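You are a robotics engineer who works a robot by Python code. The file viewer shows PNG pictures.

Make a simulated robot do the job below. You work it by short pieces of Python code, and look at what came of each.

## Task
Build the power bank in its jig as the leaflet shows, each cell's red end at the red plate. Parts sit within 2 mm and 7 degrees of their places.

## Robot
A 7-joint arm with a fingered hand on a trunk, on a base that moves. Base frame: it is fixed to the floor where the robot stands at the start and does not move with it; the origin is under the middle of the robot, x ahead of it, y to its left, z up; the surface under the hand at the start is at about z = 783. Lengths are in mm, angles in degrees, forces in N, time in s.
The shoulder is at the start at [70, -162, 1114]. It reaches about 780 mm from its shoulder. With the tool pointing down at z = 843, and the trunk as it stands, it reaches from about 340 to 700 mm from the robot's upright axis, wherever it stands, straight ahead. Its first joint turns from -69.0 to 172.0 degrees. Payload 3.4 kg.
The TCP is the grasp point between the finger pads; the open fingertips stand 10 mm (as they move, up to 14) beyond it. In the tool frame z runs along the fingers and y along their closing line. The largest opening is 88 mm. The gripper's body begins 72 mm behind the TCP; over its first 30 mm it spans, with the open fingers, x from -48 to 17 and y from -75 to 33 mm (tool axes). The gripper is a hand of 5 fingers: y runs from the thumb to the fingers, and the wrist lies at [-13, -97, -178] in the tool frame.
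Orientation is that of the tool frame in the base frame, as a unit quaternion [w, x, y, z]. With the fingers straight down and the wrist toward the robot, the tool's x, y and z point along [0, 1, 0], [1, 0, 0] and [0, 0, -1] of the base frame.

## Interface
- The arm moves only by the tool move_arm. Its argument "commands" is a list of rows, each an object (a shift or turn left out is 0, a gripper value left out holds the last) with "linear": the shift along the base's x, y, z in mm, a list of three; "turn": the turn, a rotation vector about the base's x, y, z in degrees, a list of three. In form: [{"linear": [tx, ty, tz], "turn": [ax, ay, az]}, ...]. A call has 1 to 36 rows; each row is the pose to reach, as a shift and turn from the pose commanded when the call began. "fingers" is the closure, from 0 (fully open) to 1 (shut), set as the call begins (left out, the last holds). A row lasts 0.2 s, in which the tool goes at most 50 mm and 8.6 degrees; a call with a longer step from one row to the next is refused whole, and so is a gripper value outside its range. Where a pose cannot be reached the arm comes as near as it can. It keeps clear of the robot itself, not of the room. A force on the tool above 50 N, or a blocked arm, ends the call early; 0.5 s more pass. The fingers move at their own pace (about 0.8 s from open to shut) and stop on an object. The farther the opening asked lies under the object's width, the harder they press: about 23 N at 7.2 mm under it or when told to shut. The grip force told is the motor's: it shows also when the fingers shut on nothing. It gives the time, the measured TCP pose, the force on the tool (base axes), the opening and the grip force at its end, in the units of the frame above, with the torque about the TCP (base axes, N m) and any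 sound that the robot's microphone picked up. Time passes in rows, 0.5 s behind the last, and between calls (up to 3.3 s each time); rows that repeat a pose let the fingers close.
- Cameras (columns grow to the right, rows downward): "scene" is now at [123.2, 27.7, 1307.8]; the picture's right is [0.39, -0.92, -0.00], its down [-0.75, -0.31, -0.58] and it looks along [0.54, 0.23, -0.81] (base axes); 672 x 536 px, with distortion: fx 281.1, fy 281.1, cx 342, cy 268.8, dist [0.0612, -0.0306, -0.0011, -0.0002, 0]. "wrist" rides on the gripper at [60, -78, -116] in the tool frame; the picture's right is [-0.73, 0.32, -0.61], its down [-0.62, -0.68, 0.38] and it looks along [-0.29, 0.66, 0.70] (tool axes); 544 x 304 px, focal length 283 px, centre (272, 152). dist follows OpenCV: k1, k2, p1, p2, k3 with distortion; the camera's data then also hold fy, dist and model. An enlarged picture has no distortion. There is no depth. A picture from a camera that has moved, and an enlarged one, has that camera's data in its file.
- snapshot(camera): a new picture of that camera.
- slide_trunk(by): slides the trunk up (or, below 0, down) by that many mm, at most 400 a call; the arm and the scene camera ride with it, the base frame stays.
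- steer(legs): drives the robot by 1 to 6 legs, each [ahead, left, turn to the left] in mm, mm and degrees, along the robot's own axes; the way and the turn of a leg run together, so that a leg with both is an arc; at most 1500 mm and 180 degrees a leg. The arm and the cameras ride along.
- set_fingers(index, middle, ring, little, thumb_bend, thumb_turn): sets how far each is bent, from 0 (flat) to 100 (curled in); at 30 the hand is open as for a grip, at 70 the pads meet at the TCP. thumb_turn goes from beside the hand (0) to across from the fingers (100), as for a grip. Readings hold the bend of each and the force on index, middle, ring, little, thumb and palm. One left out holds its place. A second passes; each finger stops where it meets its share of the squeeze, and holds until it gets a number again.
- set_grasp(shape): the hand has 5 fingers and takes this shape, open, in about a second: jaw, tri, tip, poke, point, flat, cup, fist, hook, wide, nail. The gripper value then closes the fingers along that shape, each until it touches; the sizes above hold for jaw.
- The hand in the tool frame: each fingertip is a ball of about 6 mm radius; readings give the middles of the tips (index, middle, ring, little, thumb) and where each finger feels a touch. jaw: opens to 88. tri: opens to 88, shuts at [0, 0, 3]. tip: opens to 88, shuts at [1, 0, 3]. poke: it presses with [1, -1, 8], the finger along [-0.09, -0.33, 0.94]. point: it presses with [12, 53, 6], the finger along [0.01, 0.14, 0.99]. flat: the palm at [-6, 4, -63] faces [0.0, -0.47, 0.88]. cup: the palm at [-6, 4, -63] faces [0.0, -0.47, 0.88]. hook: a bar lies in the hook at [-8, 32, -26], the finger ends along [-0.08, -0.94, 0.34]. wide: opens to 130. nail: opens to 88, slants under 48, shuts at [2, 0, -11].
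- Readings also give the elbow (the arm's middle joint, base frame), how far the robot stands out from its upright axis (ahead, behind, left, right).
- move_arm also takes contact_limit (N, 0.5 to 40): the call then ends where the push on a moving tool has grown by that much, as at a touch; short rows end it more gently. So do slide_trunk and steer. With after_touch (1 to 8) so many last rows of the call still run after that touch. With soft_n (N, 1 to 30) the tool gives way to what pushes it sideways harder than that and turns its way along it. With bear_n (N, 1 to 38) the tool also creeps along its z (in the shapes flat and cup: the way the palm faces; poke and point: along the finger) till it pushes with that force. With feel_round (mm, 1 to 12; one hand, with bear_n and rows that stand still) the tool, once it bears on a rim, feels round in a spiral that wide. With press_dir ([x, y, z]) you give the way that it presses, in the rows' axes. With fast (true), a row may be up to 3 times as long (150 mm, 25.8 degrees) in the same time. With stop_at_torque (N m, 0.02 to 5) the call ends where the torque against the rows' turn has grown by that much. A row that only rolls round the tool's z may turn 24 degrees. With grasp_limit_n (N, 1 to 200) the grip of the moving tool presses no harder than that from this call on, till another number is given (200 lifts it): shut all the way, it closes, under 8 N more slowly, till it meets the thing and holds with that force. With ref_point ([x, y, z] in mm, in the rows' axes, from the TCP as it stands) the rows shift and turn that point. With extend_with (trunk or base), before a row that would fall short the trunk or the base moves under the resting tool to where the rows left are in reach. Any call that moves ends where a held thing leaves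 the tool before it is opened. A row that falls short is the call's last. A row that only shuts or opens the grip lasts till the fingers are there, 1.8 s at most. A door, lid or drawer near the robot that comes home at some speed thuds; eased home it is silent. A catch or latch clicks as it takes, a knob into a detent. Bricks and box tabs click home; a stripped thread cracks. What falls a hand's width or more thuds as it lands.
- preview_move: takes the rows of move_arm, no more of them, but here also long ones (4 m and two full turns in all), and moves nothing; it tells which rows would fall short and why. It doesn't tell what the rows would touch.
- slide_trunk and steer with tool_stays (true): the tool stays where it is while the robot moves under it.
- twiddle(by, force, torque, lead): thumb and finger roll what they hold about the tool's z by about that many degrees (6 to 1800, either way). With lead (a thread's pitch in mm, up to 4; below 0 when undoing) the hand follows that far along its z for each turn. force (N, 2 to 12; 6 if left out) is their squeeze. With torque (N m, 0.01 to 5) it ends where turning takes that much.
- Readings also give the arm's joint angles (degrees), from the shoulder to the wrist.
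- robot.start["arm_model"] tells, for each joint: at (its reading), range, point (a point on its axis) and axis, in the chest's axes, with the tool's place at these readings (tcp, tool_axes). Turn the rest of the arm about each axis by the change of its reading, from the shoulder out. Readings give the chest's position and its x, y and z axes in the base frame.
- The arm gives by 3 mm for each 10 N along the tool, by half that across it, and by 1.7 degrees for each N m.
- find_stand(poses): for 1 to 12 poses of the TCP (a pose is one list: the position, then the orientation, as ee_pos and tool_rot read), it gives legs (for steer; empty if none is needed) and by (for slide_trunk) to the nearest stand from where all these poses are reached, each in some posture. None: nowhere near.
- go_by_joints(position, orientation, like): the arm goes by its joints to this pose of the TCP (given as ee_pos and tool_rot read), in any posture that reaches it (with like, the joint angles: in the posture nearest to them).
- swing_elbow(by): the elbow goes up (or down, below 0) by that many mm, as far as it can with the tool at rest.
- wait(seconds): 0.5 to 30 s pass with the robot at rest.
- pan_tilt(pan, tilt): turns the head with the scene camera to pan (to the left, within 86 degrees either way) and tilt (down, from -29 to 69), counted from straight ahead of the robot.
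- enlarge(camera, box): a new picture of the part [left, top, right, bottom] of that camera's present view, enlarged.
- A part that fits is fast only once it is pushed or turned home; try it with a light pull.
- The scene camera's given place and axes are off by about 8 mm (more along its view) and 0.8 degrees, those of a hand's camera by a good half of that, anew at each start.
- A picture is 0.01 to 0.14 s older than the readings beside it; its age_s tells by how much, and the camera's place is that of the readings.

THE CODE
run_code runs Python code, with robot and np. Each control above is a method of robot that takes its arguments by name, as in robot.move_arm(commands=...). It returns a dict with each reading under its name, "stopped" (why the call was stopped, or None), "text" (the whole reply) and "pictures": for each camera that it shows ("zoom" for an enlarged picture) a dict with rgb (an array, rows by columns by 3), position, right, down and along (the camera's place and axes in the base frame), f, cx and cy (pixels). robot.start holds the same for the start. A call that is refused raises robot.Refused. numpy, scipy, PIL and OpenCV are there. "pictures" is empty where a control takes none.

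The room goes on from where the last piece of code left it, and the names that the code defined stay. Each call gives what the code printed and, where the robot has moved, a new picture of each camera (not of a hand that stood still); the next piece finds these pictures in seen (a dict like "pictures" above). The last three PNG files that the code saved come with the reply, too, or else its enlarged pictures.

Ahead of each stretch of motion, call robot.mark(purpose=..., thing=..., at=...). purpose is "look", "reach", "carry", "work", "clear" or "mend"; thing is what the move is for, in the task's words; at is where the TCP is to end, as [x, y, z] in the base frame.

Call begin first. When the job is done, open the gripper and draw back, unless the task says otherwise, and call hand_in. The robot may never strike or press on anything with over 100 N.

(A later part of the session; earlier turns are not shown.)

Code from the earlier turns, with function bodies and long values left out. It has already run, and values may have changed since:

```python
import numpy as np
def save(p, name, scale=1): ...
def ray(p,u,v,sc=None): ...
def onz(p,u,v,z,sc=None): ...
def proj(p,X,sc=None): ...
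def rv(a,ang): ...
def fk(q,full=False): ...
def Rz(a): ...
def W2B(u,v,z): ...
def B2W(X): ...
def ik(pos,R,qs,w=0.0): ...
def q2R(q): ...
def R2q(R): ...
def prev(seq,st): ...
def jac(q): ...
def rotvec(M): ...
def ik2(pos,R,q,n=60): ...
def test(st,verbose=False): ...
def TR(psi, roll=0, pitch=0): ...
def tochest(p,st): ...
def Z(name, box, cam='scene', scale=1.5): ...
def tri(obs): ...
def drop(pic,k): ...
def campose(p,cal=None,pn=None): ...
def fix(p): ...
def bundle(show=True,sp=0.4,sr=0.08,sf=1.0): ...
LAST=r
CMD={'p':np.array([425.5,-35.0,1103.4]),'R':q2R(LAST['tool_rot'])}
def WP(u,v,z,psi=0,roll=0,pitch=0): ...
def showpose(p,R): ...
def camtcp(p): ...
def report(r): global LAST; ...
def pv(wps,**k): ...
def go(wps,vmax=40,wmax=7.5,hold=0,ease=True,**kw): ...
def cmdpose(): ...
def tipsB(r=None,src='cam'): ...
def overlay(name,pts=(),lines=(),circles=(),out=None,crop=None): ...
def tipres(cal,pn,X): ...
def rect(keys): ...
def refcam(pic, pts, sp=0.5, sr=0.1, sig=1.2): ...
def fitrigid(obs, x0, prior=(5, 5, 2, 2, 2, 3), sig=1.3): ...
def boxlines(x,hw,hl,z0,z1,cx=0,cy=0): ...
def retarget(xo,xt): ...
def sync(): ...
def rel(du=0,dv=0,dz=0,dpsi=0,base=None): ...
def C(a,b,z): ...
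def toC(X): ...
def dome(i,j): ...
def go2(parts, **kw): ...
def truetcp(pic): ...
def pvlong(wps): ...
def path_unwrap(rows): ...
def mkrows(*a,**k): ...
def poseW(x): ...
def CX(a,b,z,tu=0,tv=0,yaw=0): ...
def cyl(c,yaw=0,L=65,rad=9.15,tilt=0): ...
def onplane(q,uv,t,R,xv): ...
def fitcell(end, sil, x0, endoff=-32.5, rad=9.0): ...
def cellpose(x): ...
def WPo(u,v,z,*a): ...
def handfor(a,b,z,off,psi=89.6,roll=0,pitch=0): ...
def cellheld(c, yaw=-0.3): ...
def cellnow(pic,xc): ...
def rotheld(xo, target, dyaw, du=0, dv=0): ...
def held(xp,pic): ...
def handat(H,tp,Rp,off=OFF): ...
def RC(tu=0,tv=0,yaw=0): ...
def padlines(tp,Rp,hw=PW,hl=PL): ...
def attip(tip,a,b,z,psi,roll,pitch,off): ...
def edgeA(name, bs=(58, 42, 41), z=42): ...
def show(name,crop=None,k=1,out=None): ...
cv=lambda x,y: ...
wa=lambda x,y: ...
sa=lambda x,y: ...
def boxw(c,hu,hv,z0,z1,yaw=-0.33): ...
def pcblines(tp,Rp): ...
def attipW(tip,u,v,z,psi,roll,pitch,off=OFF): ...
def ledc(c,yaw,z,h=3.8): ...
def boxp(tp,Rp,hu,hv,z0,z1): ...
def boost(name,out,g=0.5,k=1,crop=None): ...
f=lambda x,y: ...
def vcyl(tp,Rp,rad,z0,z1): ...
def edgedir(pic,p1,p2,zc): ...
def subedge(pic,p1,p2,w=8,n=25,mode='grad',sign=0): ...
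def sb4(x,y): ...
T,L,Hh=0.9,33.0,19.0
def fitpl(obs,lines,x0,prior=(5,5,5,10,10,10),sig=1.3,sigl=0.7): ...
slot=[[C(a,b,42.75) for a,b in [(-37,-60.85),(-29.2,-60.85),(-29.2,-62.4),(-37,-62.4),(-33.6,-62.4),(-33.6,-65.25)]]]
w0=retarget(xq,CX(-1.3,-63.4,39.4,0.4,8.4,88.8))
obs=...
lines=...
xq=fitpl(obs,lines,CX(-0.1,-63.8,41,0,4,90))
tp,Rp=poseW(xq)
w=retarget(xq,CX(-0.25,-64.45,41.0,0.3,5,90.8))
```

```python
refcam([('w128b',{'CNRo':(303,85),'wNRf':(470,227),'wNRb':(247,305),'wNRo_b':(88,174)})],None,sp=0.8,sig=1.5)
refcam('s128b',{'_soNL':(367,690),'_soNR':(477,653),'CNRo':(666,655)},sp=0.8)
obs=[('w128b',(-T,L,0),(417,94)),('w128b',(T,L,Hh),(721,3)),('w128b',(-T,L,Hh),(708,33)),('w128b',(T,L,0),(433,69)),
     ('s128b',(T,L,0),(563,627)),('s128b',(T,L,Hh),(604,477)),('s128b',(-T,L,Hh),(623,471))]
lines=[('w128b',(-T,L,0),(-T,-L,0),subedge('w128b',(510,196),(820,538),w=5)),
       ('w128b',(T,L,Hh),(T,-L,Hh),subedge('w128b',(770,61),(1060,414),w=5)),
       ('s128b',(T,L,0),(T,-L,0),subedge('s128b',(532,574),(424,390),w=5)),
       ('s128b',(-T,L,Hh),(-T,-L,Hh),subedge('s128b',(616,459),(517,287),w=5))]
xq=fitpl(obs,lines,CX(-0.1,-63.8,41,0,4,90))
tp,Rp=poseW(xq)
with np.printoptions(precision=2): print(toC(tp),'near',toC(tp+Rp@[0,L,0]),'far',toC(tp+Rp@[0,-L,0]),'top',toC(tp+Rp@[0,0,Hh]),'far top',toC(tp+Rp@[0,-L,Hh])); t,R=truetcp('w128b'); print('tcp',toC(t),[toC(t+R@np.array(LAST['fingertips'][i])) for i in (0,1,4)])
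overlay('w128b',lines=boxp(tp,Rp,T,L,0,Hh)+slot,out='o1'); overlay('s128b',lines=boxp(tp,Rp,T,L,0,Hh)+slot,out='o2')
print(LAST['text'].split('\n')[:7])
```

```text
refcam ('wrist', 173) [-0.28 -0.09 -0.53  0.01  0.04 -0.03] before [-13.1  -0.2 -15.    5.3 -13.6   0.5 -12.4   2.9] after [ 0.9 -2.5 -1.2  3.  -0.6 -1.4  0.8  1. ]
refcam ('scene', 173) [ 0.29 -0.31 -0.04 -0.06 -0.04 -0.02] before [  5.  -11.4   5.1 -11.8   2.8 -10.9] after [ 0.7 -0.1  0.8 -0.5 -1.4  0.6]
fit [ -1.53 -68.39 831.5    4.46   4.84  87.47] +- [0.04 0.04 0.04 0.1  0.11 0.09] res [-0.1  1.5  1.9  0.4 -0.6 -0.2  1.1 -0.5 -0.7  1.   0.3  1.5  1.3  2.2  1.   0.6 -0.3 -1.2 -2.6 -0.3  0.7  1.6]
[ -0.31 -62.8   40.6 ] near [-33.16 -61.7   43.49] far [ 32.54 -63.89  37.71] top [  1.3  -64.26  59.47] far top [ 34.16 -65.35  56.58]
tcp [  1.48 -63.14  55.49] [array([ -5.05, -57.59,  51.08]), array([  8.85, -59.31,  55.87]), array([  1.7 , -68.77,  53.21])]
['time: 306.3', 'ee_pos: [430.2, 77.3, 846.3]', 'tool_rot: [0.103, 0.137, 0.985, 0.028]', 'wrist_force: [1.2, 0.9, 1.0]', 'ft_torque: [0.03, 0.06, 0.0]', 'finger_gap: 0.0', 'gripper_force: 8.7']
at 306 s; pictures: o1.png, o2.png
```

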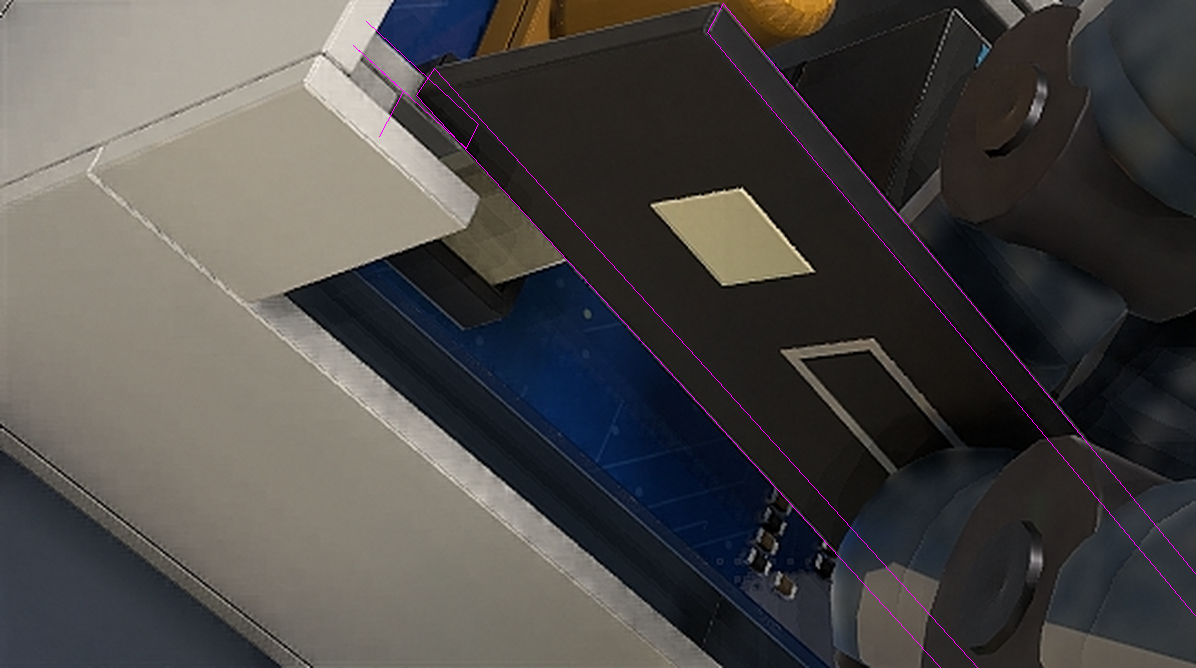

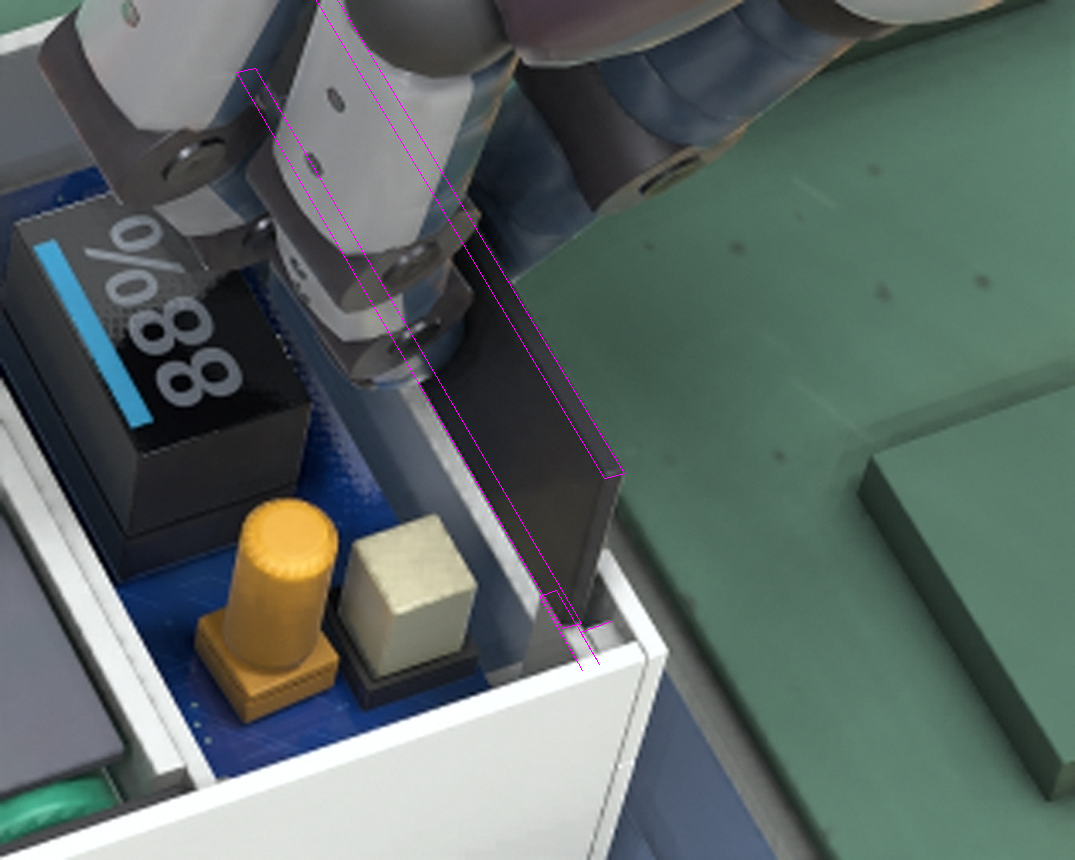

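```python
x1=xq.copy(); x1[2]+=0.8; x1[4]+=0.7
x2=x1.copy(); x2[1]-=0.6; x2[5]+=1.0; x2[3]-=1.5
w1=retarget(xq,x1); w=retarget(xq,x2); print(showpose(*w))
r=go2([([w1],dict(vmax=0.5,wmax=0.6,ease=False)),([w],dict(vmax=0.5,wmax=0.9,ease=False,hold=1))],contact_limit=3.5)
print(LAST['ft_torque'])
Z('w129b',[185,168,275,232],'wrist',2.2)
Z('s129b',[382,250,400,272],'scene',1.6)
```

```text
[  0.7 -68.2 848.3  90.9 -10.9  -3.2]
t 307.5 stopped: None
 cmd  [  0.7 -68.2 848.3  90.9 -10.9  -3.2]
 read [  0.3 -68.3 848.2  90.3 -10.8  -3.1]
 cam  [  1.5 -68.8 848.1  90.4 -10.9  -3.3]
 F(work) [-0.6 -0.1 -0.3] gap 0.0 grip 9.1 ff [3.6, 4.1, 0.0, 0.0, 7.7, 0.0] q [78.2, 69.9, -94.2, 108.3, 117.6, -50.6, -77.4] chest z 1112.4
 tips [[7.4, 5.1, 3.5], [-7.2, 3.9, 1.4], [-21.6, -3.8, -54.7], [-30.5, -5.6, -60.0], [0.1, -5.8, 1.8]]
 > touch: [[6.3, 1.2, 2.8], [-6.7, 0.5, 1.8], -, -, [0.6, -2.3, 2.2]]
 > joints allow a turn about the tool's z of: [30.0, -160.0]
[-0.03, -0.02, 0.0]
at 307 s; pictures: scene, wrist, w129b.png, s129b.png
```

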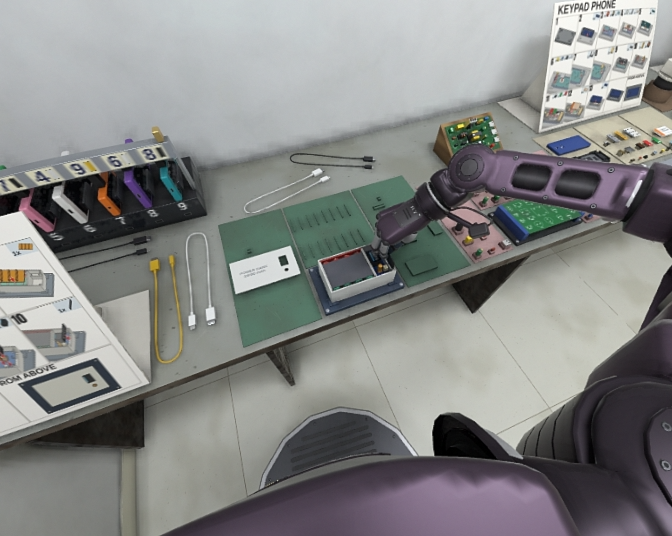

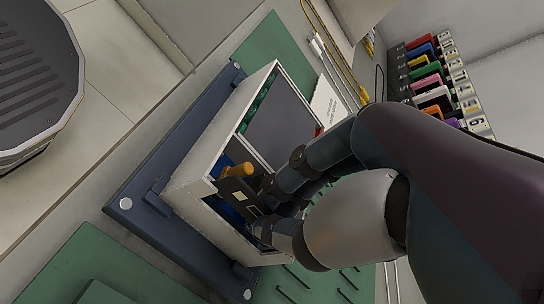

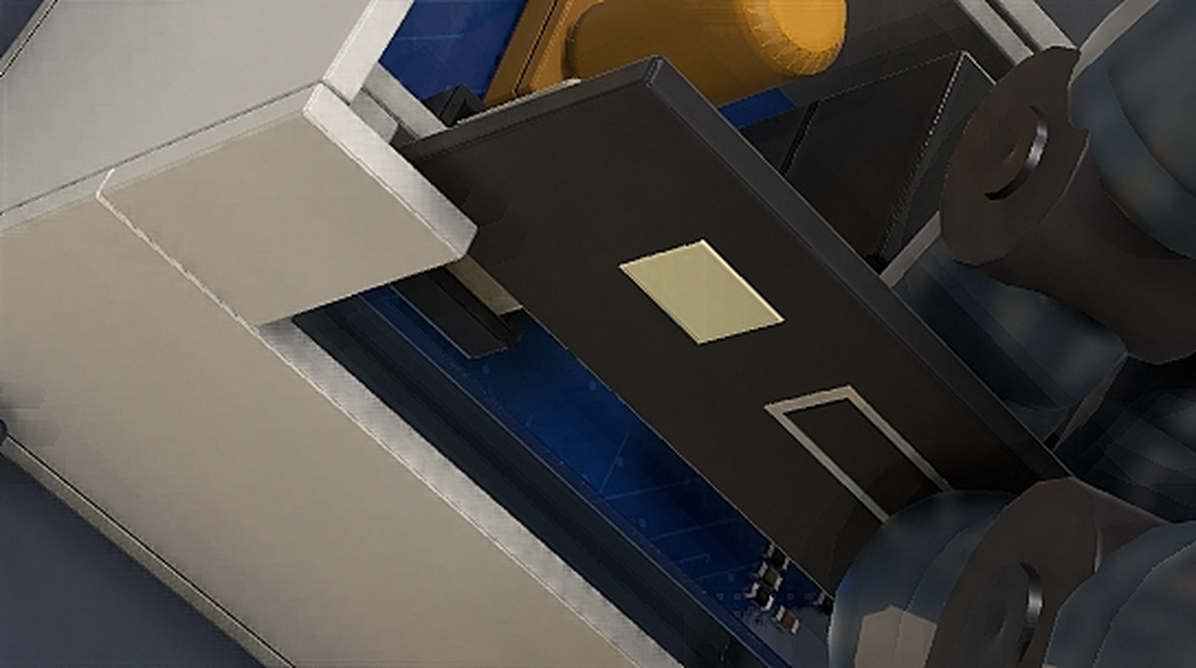

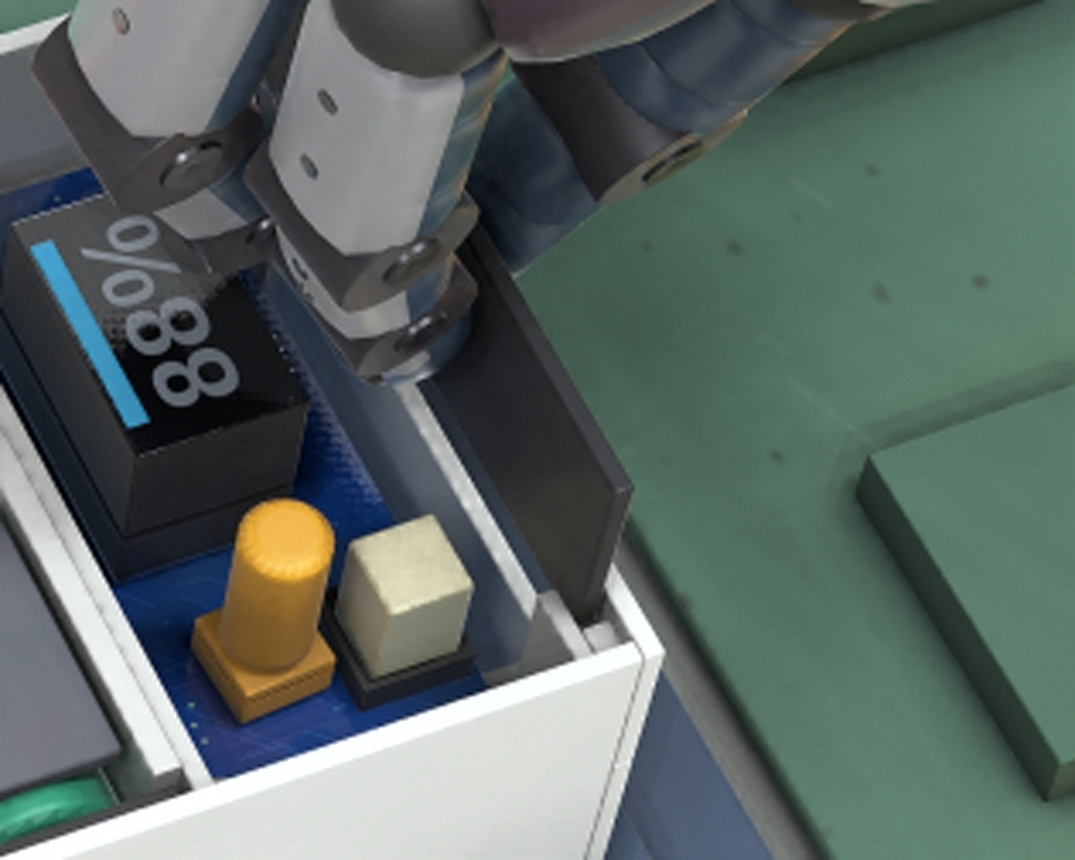

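```python
refcam([('w129b',{'CNRo':(302,111),'wNRf':(464,259),'wNRb':(253,329),'wNRo_b':(96,196)})],None,sp=0.8,sig=1.5)
refcam('s129b',{'_soNL':(363,690),'_soNR':(473,653),'CNRo':(662,655)},sp=0.8)
obs=[('w129b',(T,L,Hh),(660,54)),('w129b',(-T,L,Hh),(645,81)),
     ('s129b',(T,L,Hh),(615,493)),('s129b',(-T,L,Hh),(634,487))]
lines=[('w129b',(-T,L,0),(-T,-L,0),subedge('w129b',(530,315),(820,584),w=5)),
       ('w129b',(T,L,Hh),(T,-L,Hh),subedge('w129b',(720,112),(1050,452),w=5)),
       ('w129b',(T,L,Hh),(T,L,0),subedge('w129b',(450,125),(640,60),w=5)),
       ('s129b',(T,L,0),(T,-L,0),subedge('s129b',(545,572),(436,388),w=5)),
       ('s129b',(-T,L,Hh),(-T,L,0),subedge('s129b',(631,496),(607,575),w=4)),
       ('s129b',(-T,L,Hh),(-T,-L,Hh),subedge('s129b',(627,475),(520,282),w=5))]
xq=fitpl(obs,lines,CX(-0.1,-63.8,41,0,2,90))
tp,Rp=poseW(xq)
with np.printoptions(precision=2): print(toC(tp),'near',toC(tp+Rp@[0,L,0]),'far',toC(tp+Rp@[0,-L,0]),'top',toC(tp+Rp@[0,0,Hh]),'far top',toC(tp+Rp@[0,-L,Hh])); t,R=truetcp('w129b'); print('tcp',toC(t),[toC(t+R@np.array(LAST['fingertips'][i])) for i in (0,1,4)])
overlay('w129b',lines=boxp(tp,Rp,T,L,0,Hh)+slot,out='o1'); overlay('s129b',lines=boxp(tp,Rp,T,L,0,Hh)+slot,out='o2')
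```

```text
refcam ('wrist', 174) [-1.19  0.19 -0.72  0.    0.1   0.01] before [-32.9 -13.5 -31.9 -11.2 -33.3 -13.1 -31.2 -11.4] after [ 0.6 -0.6  0.5  1.1 -2.3 -1.5  0.9  0.8]
refcam ('scene', 174) [ 0.25 -0.35 -0.05 -0.07 -0.03 -0.02] before [  6.9 -11.1   7.  -11.5   4.7 -10.6] after [ 0.7 -0.1  0.8 -0.6 -1.5  0.5]
fit [ -1.01 -69.66 832.39   1.69   0.4   88.94] +- [0.04 0.04 0.05 0.11 0.11 0.09] res [ 2.3 -1.2  1.4  0.4  0.4  3.2  1.3  3.1  2.7 -0.8  1.2 -1.9  4.9 -1.1  1.   1.6  3.6  2.8  1.1  1.1]
[  0.22 -64.06  41.49] near [-32.77 -63.7   41.74] far [ 33.22 -64.42  41.24] top [  0.36 -64.62  60.48] far top [ 33.36 -64.98  60.23]
tcp [  1.33 -63.33  56.37] [array([ -5.36, -58.06,  51.85]), array([  8.6 , -59.33,  56.57]), array([  1.65, -69.02,  54.25])]
at 307 s; pictures: o1.png, o2.png
```

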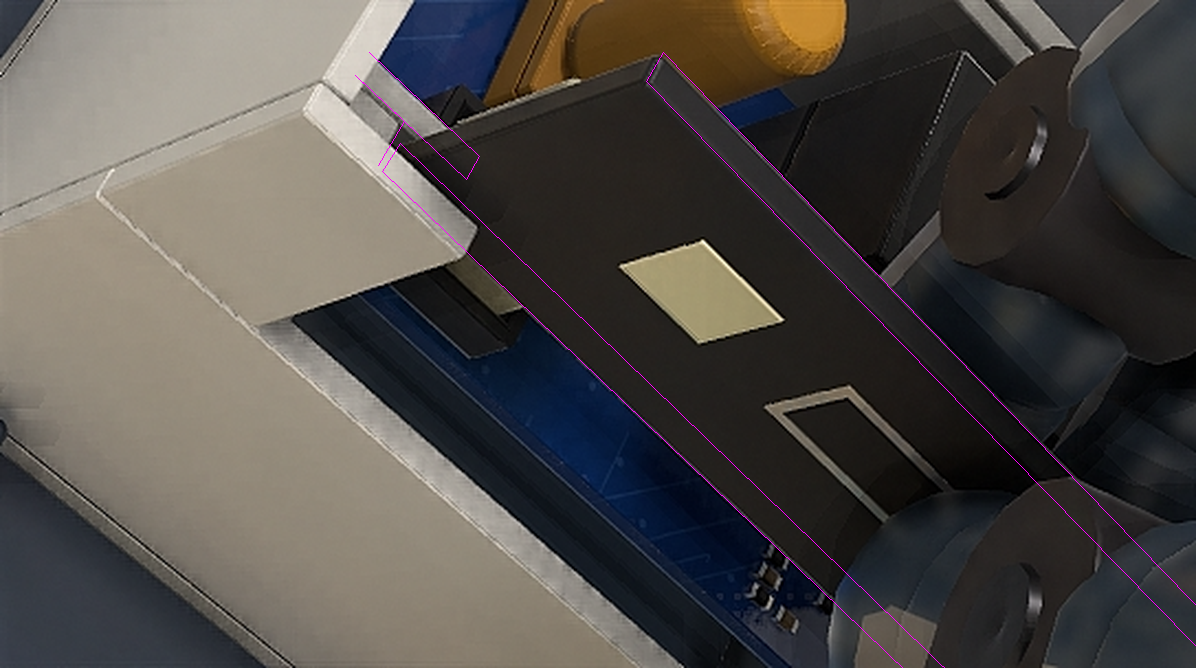

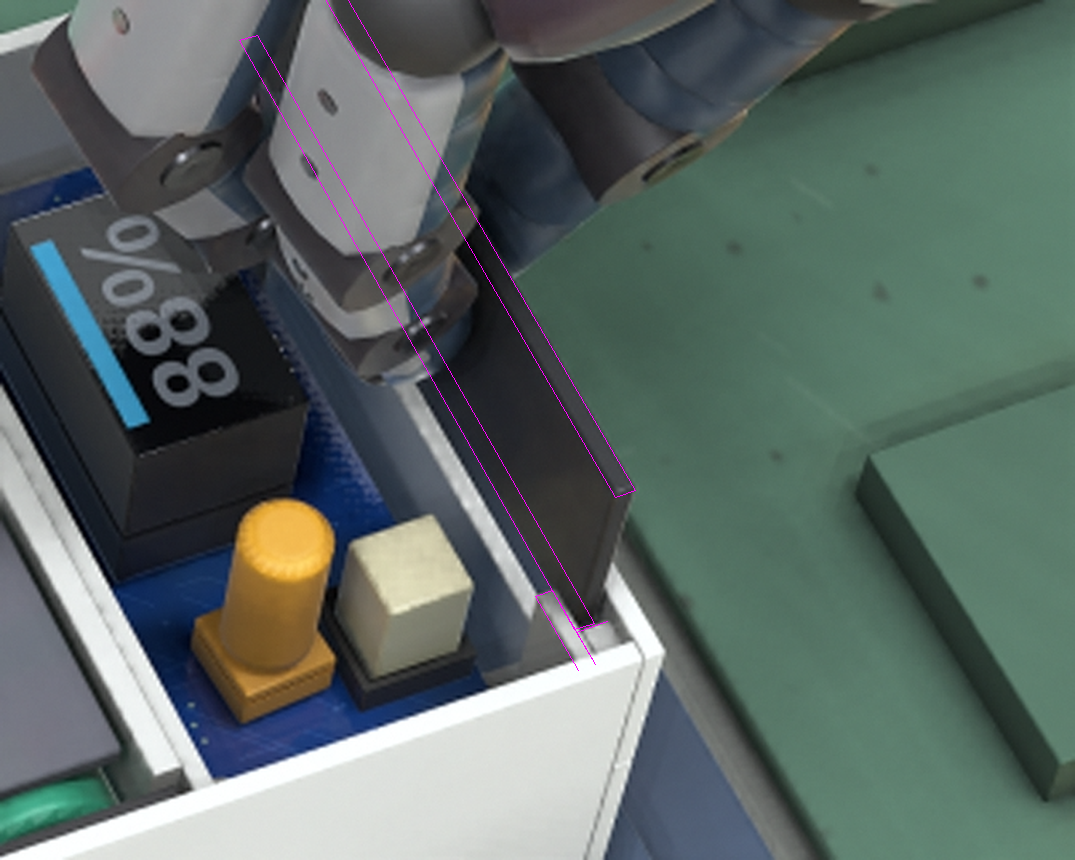

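```python
w=retarget(xq,CX(-0.1,-63.85,34.5,0.6,0,89.8)); print(showpose(*w))
robot.mark(purpose='carry',thing='port plate',at=[float(x) for x in w[0]])
r=go2([([w],dict(vmax=1.4,wmax=1,ease=False,hold=1))],contact_limit=2.5)
print(LAST['ft_torque'])
Z('w130b',[185,168,275,232],'wrist',2.2)
Z('s130b',[382,250,400,272],'scene',1.6)
```

```text
[  0.2 -67.7 841.3  91.3 -11.3  -2.1]
t 309.0 stopped: None
 cmd  [  0.2 -67.7 841.3  91.3 -11.3  -2.1]
 read [ -0.2 -67.5 840.4  90.9 -11.   -2.3]
 cam  [  0.5 -68.6 841.3  91.  -10.9  -2.3]
 F(work) [-0.6  0.2  0.4] gap 0.0 grip 8.6 ff [3.5, 4.0, 0.1, 0.0, 7.9, 0.0] q [77.6, 69.4, -94.6, 108.4, 116.0, -50.1, -77.3] chest z 1112.4
 tips [[6.5, 3.5, 3.4], [-7.2, 3.9, 1.4], [-21.6, -3.8, -54.7], [-30.5, -5.6, -60.0], [0.1, -5.8, 1.8]]
 > touch: [[7.5, 0.7, 2.4], [-6.7, -0.3, 2.3], -, -, [-0.4, -2.3, 2.0]]
 > joints allow a turn about the tool's z of: [30.0, -170.0]
[0.01, -0.03, 0.01]
at 309 s; pictures: scene, wrist, w130b.png, s130b.png
```

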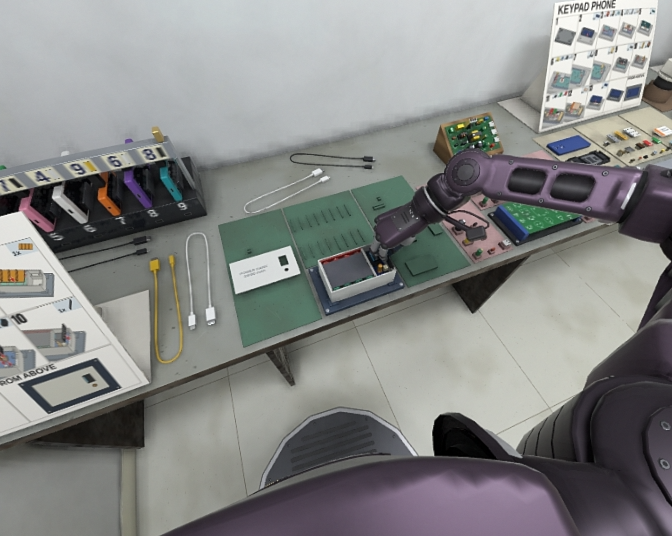

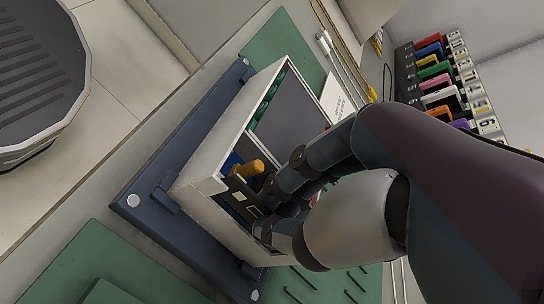

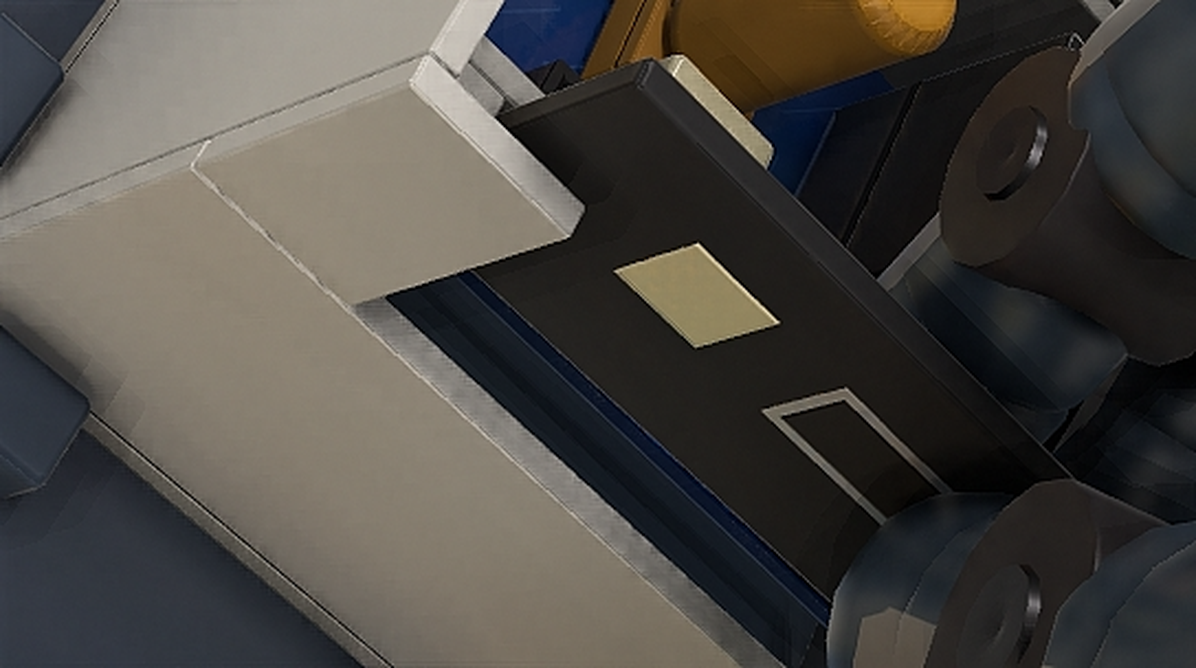

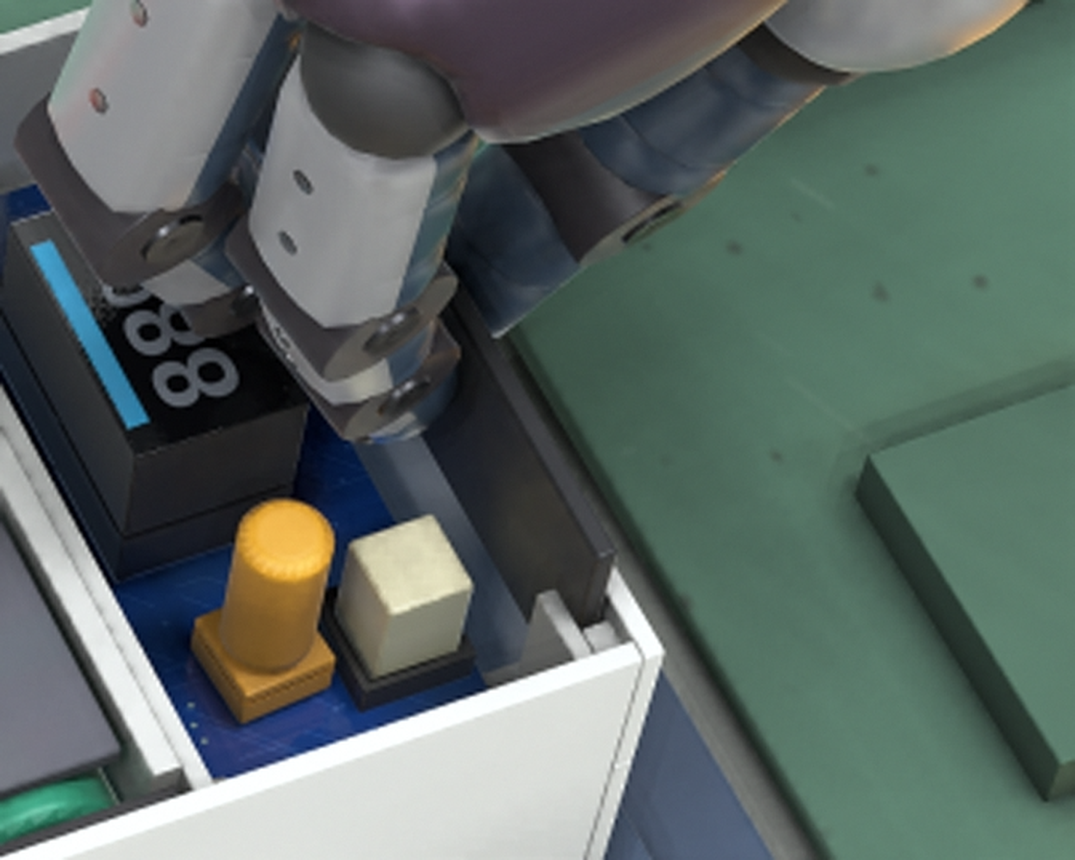

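```python
s=showpose(CMD['p'],CMD['R'])
robot.mark(purpose='clear',thing='port plate',at=[float(x) for x in WP(s[0]-1,s[1],846,90,-3,-4)[0]])
r=go2([([rel(0,0,0.01)],dict(vmax=1,wmax=1,ease=False,hold=1)),([WP(s[0]-1,s[1],846,90,-3,-4)],dict(vmax=2.5,wmax=3,ease=False))],fingers=0.92)
Z('w131b',[185,178,295,262],'wrist',2.2)
Z('s131b',[382,250,400,272],'scene',1.6)
```

```text
t 311.1 stopped: None
 cmd  [ -0.8 -67.7 846.   90.2  -3.   -4. ]
 read [ -1.5 -67.  846.8  90.   -3.2  -4.1]
 cam  [ -2.  -69.6 845.8  90.   -3.3  -4.3]
 F(work) [ 0.9 -0.5  0. ] gap 7.3 grip 0.1 ff [0.2, 0.1, 0.0, 0.0, 0.0, 0.1] q [78.2, 66.6, -93.7, 102.9, 121.7, -57.4, -76.1] chest z 1112.4
 tips [[6.0, 10.3, 3.9], [-6.3, 7.5, 2.2], [-21.6, -3.8, -54.7], [-30.5, -5.6, -60.0], [-0.2, -9.8, 1.7]]
 > joints allow a turn about the tool's z of: [40.0, -130.0]
 > heard: pop
at 312 s; pictures: scene, wrist, w131b.png, s131b.png
```

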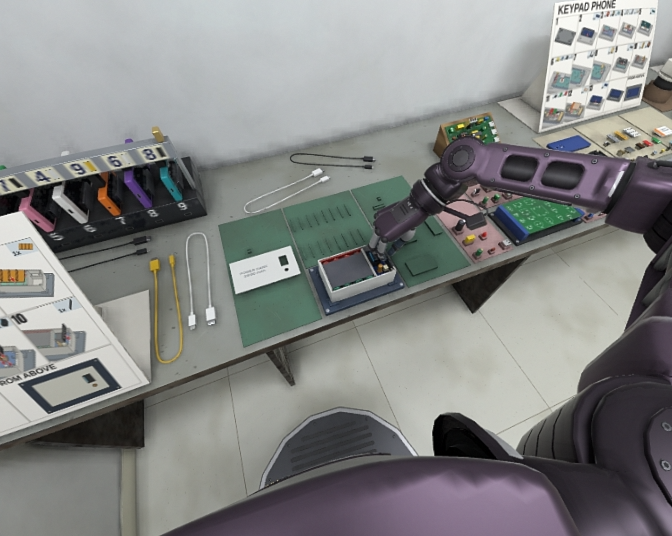

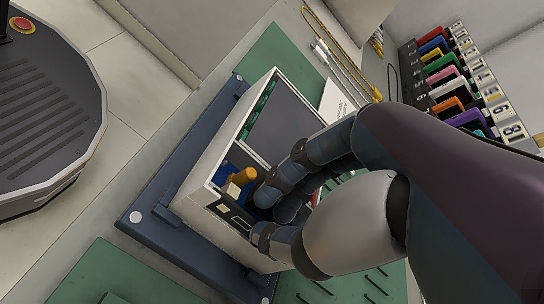

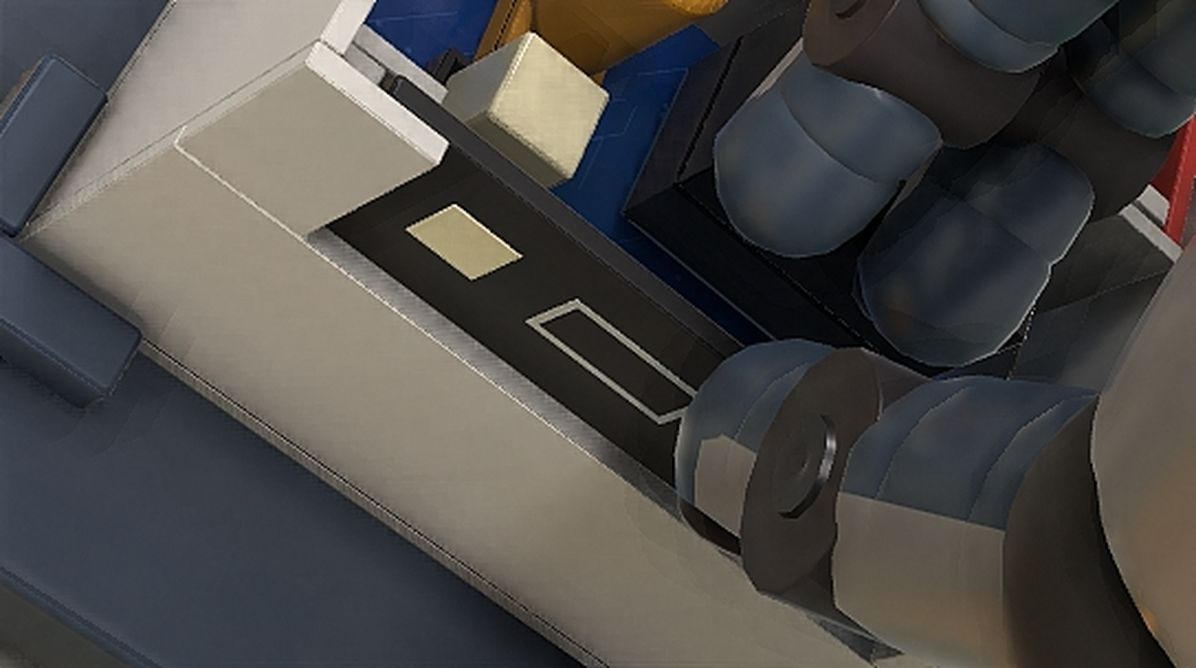

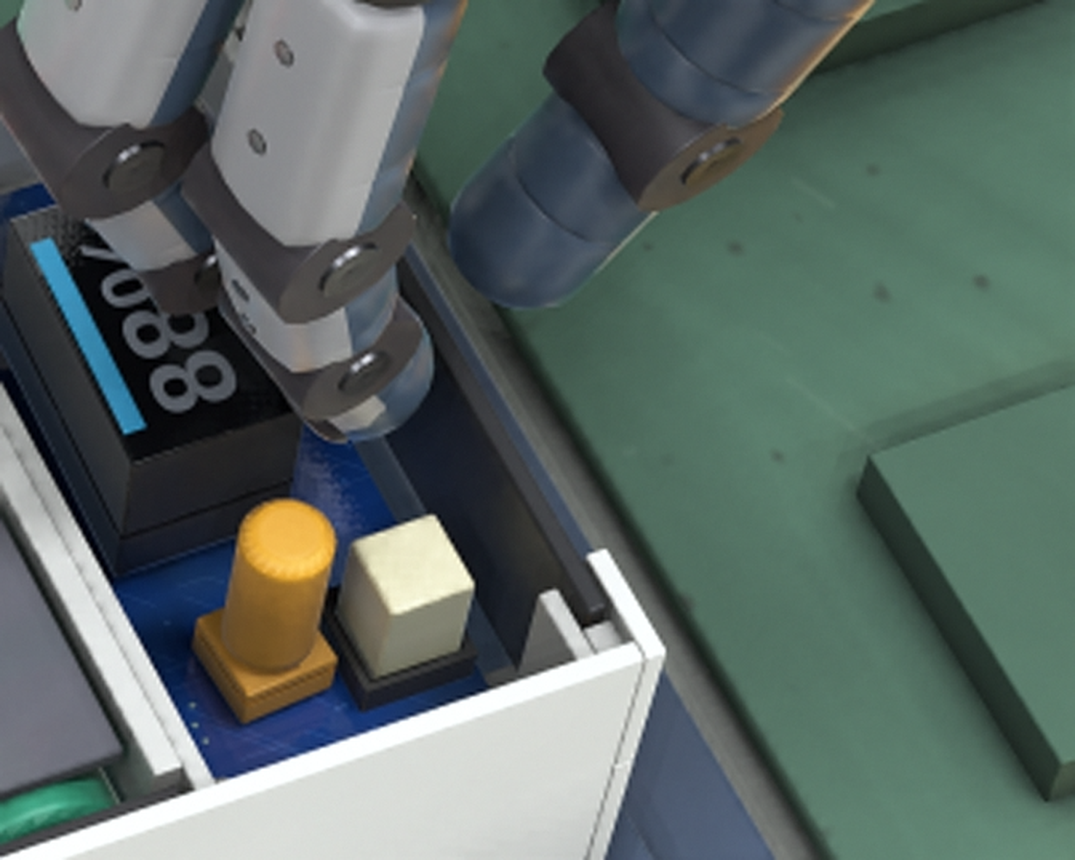

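```python
print(LAST['text'])
Z('w131c',[232,160,322,225],'wrist',2.2); boost('w131c','o1',0.55,1,None)
Z('s131c',[370,246,388,268],'scene',1.6); boost('s131c','o2',0.65,1,None)
boost('s123b','o3',0.65,1,None)
```

```text
time: 311.1
ee_pos: [428.4, 78.6, 846.8]
tool_rot: [0.032, 0.127, 0.991, 0.032]
wrist_force: [0.8, -0.7, 0.0]
ft_torque: [0.01, -0.02, 0.01]
finger_gap: 7.3
gripper_force: 0.1
shape: tri
bend: [66.0, 68.0, 100.0, 100.0, 67.0, 100.0]
finger forces: [0.2, 0.1, 0.0, 0.0, 0.0, 0.1]
fingertips: [[6.0, 10.3, 3.9], [-6.3, 7.5, 2.2], [-21.6, -3.8, -54.7], [-30.5, -5.6, -60.0], [-0.2, -9.8, 1.7]]
joint angles: [78.2, 66.6, -93.7, 102.9, 121.7, -57.4, -76.1]
elbow: [150.9, -73.1, 1082.5]
joints allow a turn about the tool's z of: [40.0, -130.0]
trunk travel left (down, up): [-599.0, 341.0]
robot x, y, heading: [106.4, 407.4, -20.7]
stands out: [483.0, 261.0, 261.0, 501.0]
chest position: [104.5, 408.5, 1112.4]
chest axes: [[0.935, -0.3545, -0.0006], [0.3545, 0.935, 0.0021], [-0.0002, -0.0022, 1.0]]
head pan, tilt: [-15.1, 57.1]
heard: pop
at 312 s; pictures: s131c.png, o2.png, o3.png
```

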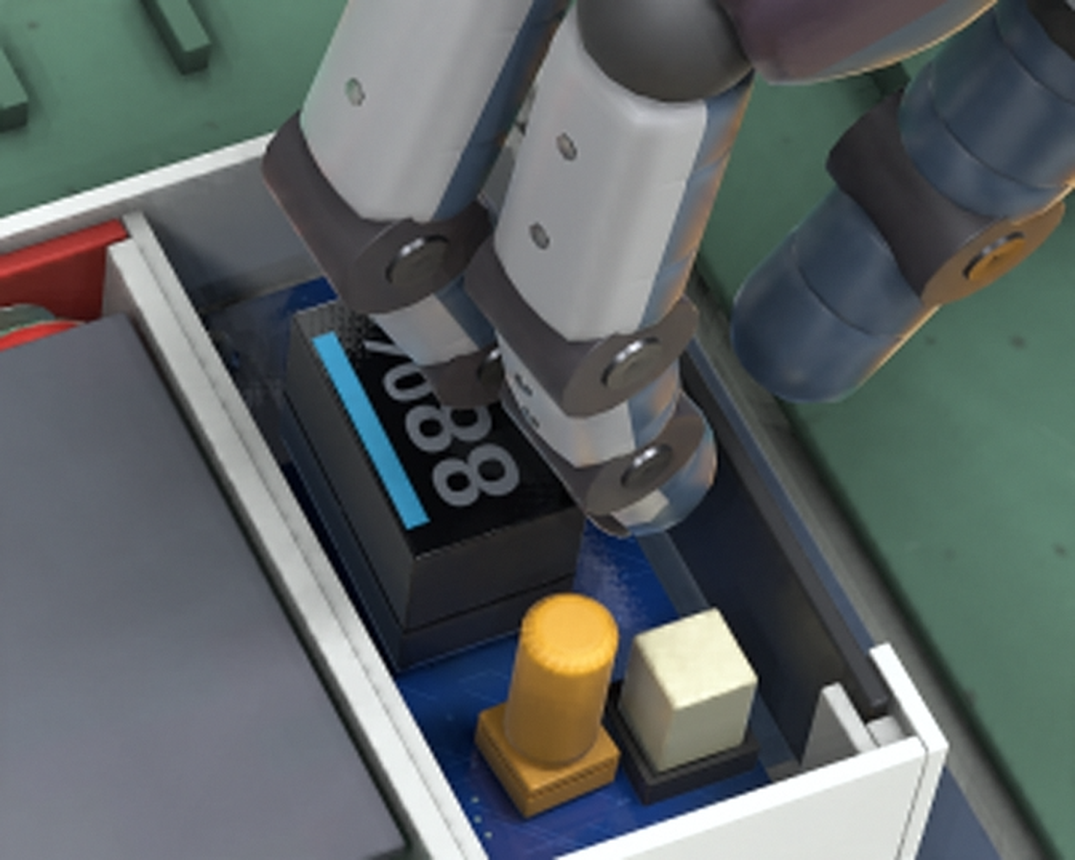

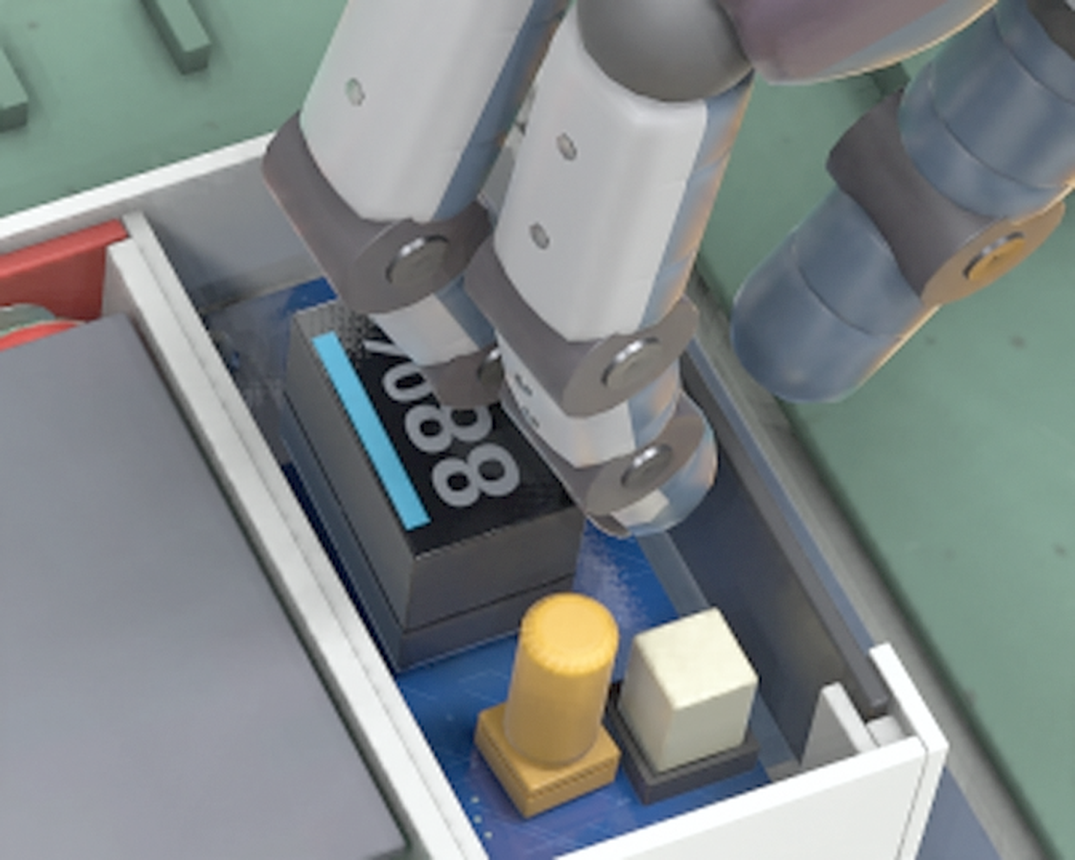

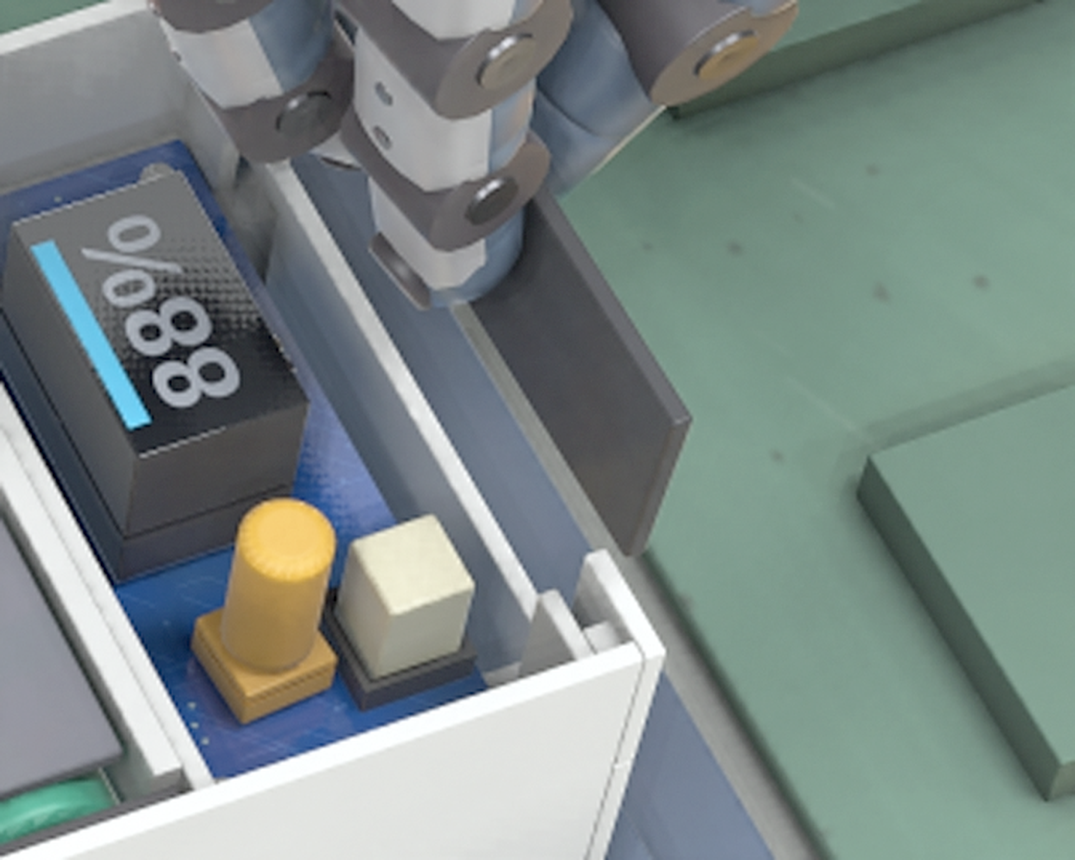

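```python
d=B2W(C(6,-42.15,46.5)); print(d)
w=WP(d[0],d[1]+2.0,d[2]+9.5,90,-2,-5)
robot.mark(purpose='mend',thing='display',at=[float(x) for x in w[0]])
r=go2([([rel(0,-0.5,7),WP(d[0]-2,d[1]-6,d[2]+18,90,-2,-5),WP(d[0],d[1]+2.0,d[2]+16.5,90,-2,-5)],dict(vmax=6,wmax=3,ease=True))],fingers=1.0,grasp_limit_n=5)
Z('w132b',[195,168,315,272],'wrist',2.2)
Z('s132c',[370,246,388,268],'scene',1.6)
```

```text
[  4.9 -47.8 837.4]
t 313.4 stopped: None
 cmd  [  4.9 -45.8 853.9  90.2  -2.   -5. ]
 read [  4.2 -46.1 853.7  89.8  -2.   -5.2]
 cam  [  4.7 -46.7 853.4  89.9  -2.   -5.4]
 F(work) [0.6 0.1 1.1] gap 0.0 grip 5.4 ff [0.0, 0.1, 0.0, 0.0, 0.1, 0.0] q [79.7, 63.5, -95.0, 102.8, 122.6, -56.4, -73.2] chest z 1115.9
 tips [[6.5, 2.7, 3.2], [-8.8, 3.0, 2.1], [-21.1, -4.7, -53.5], [-30.4, -5.0, -58.2], [0.7, -2.7, 1.2]]
 > joints allow a turn about the tool's z of: [40.0, -130.0]
at 313 s; pictures: scene, wrist, w132b.png, s132c.png
```

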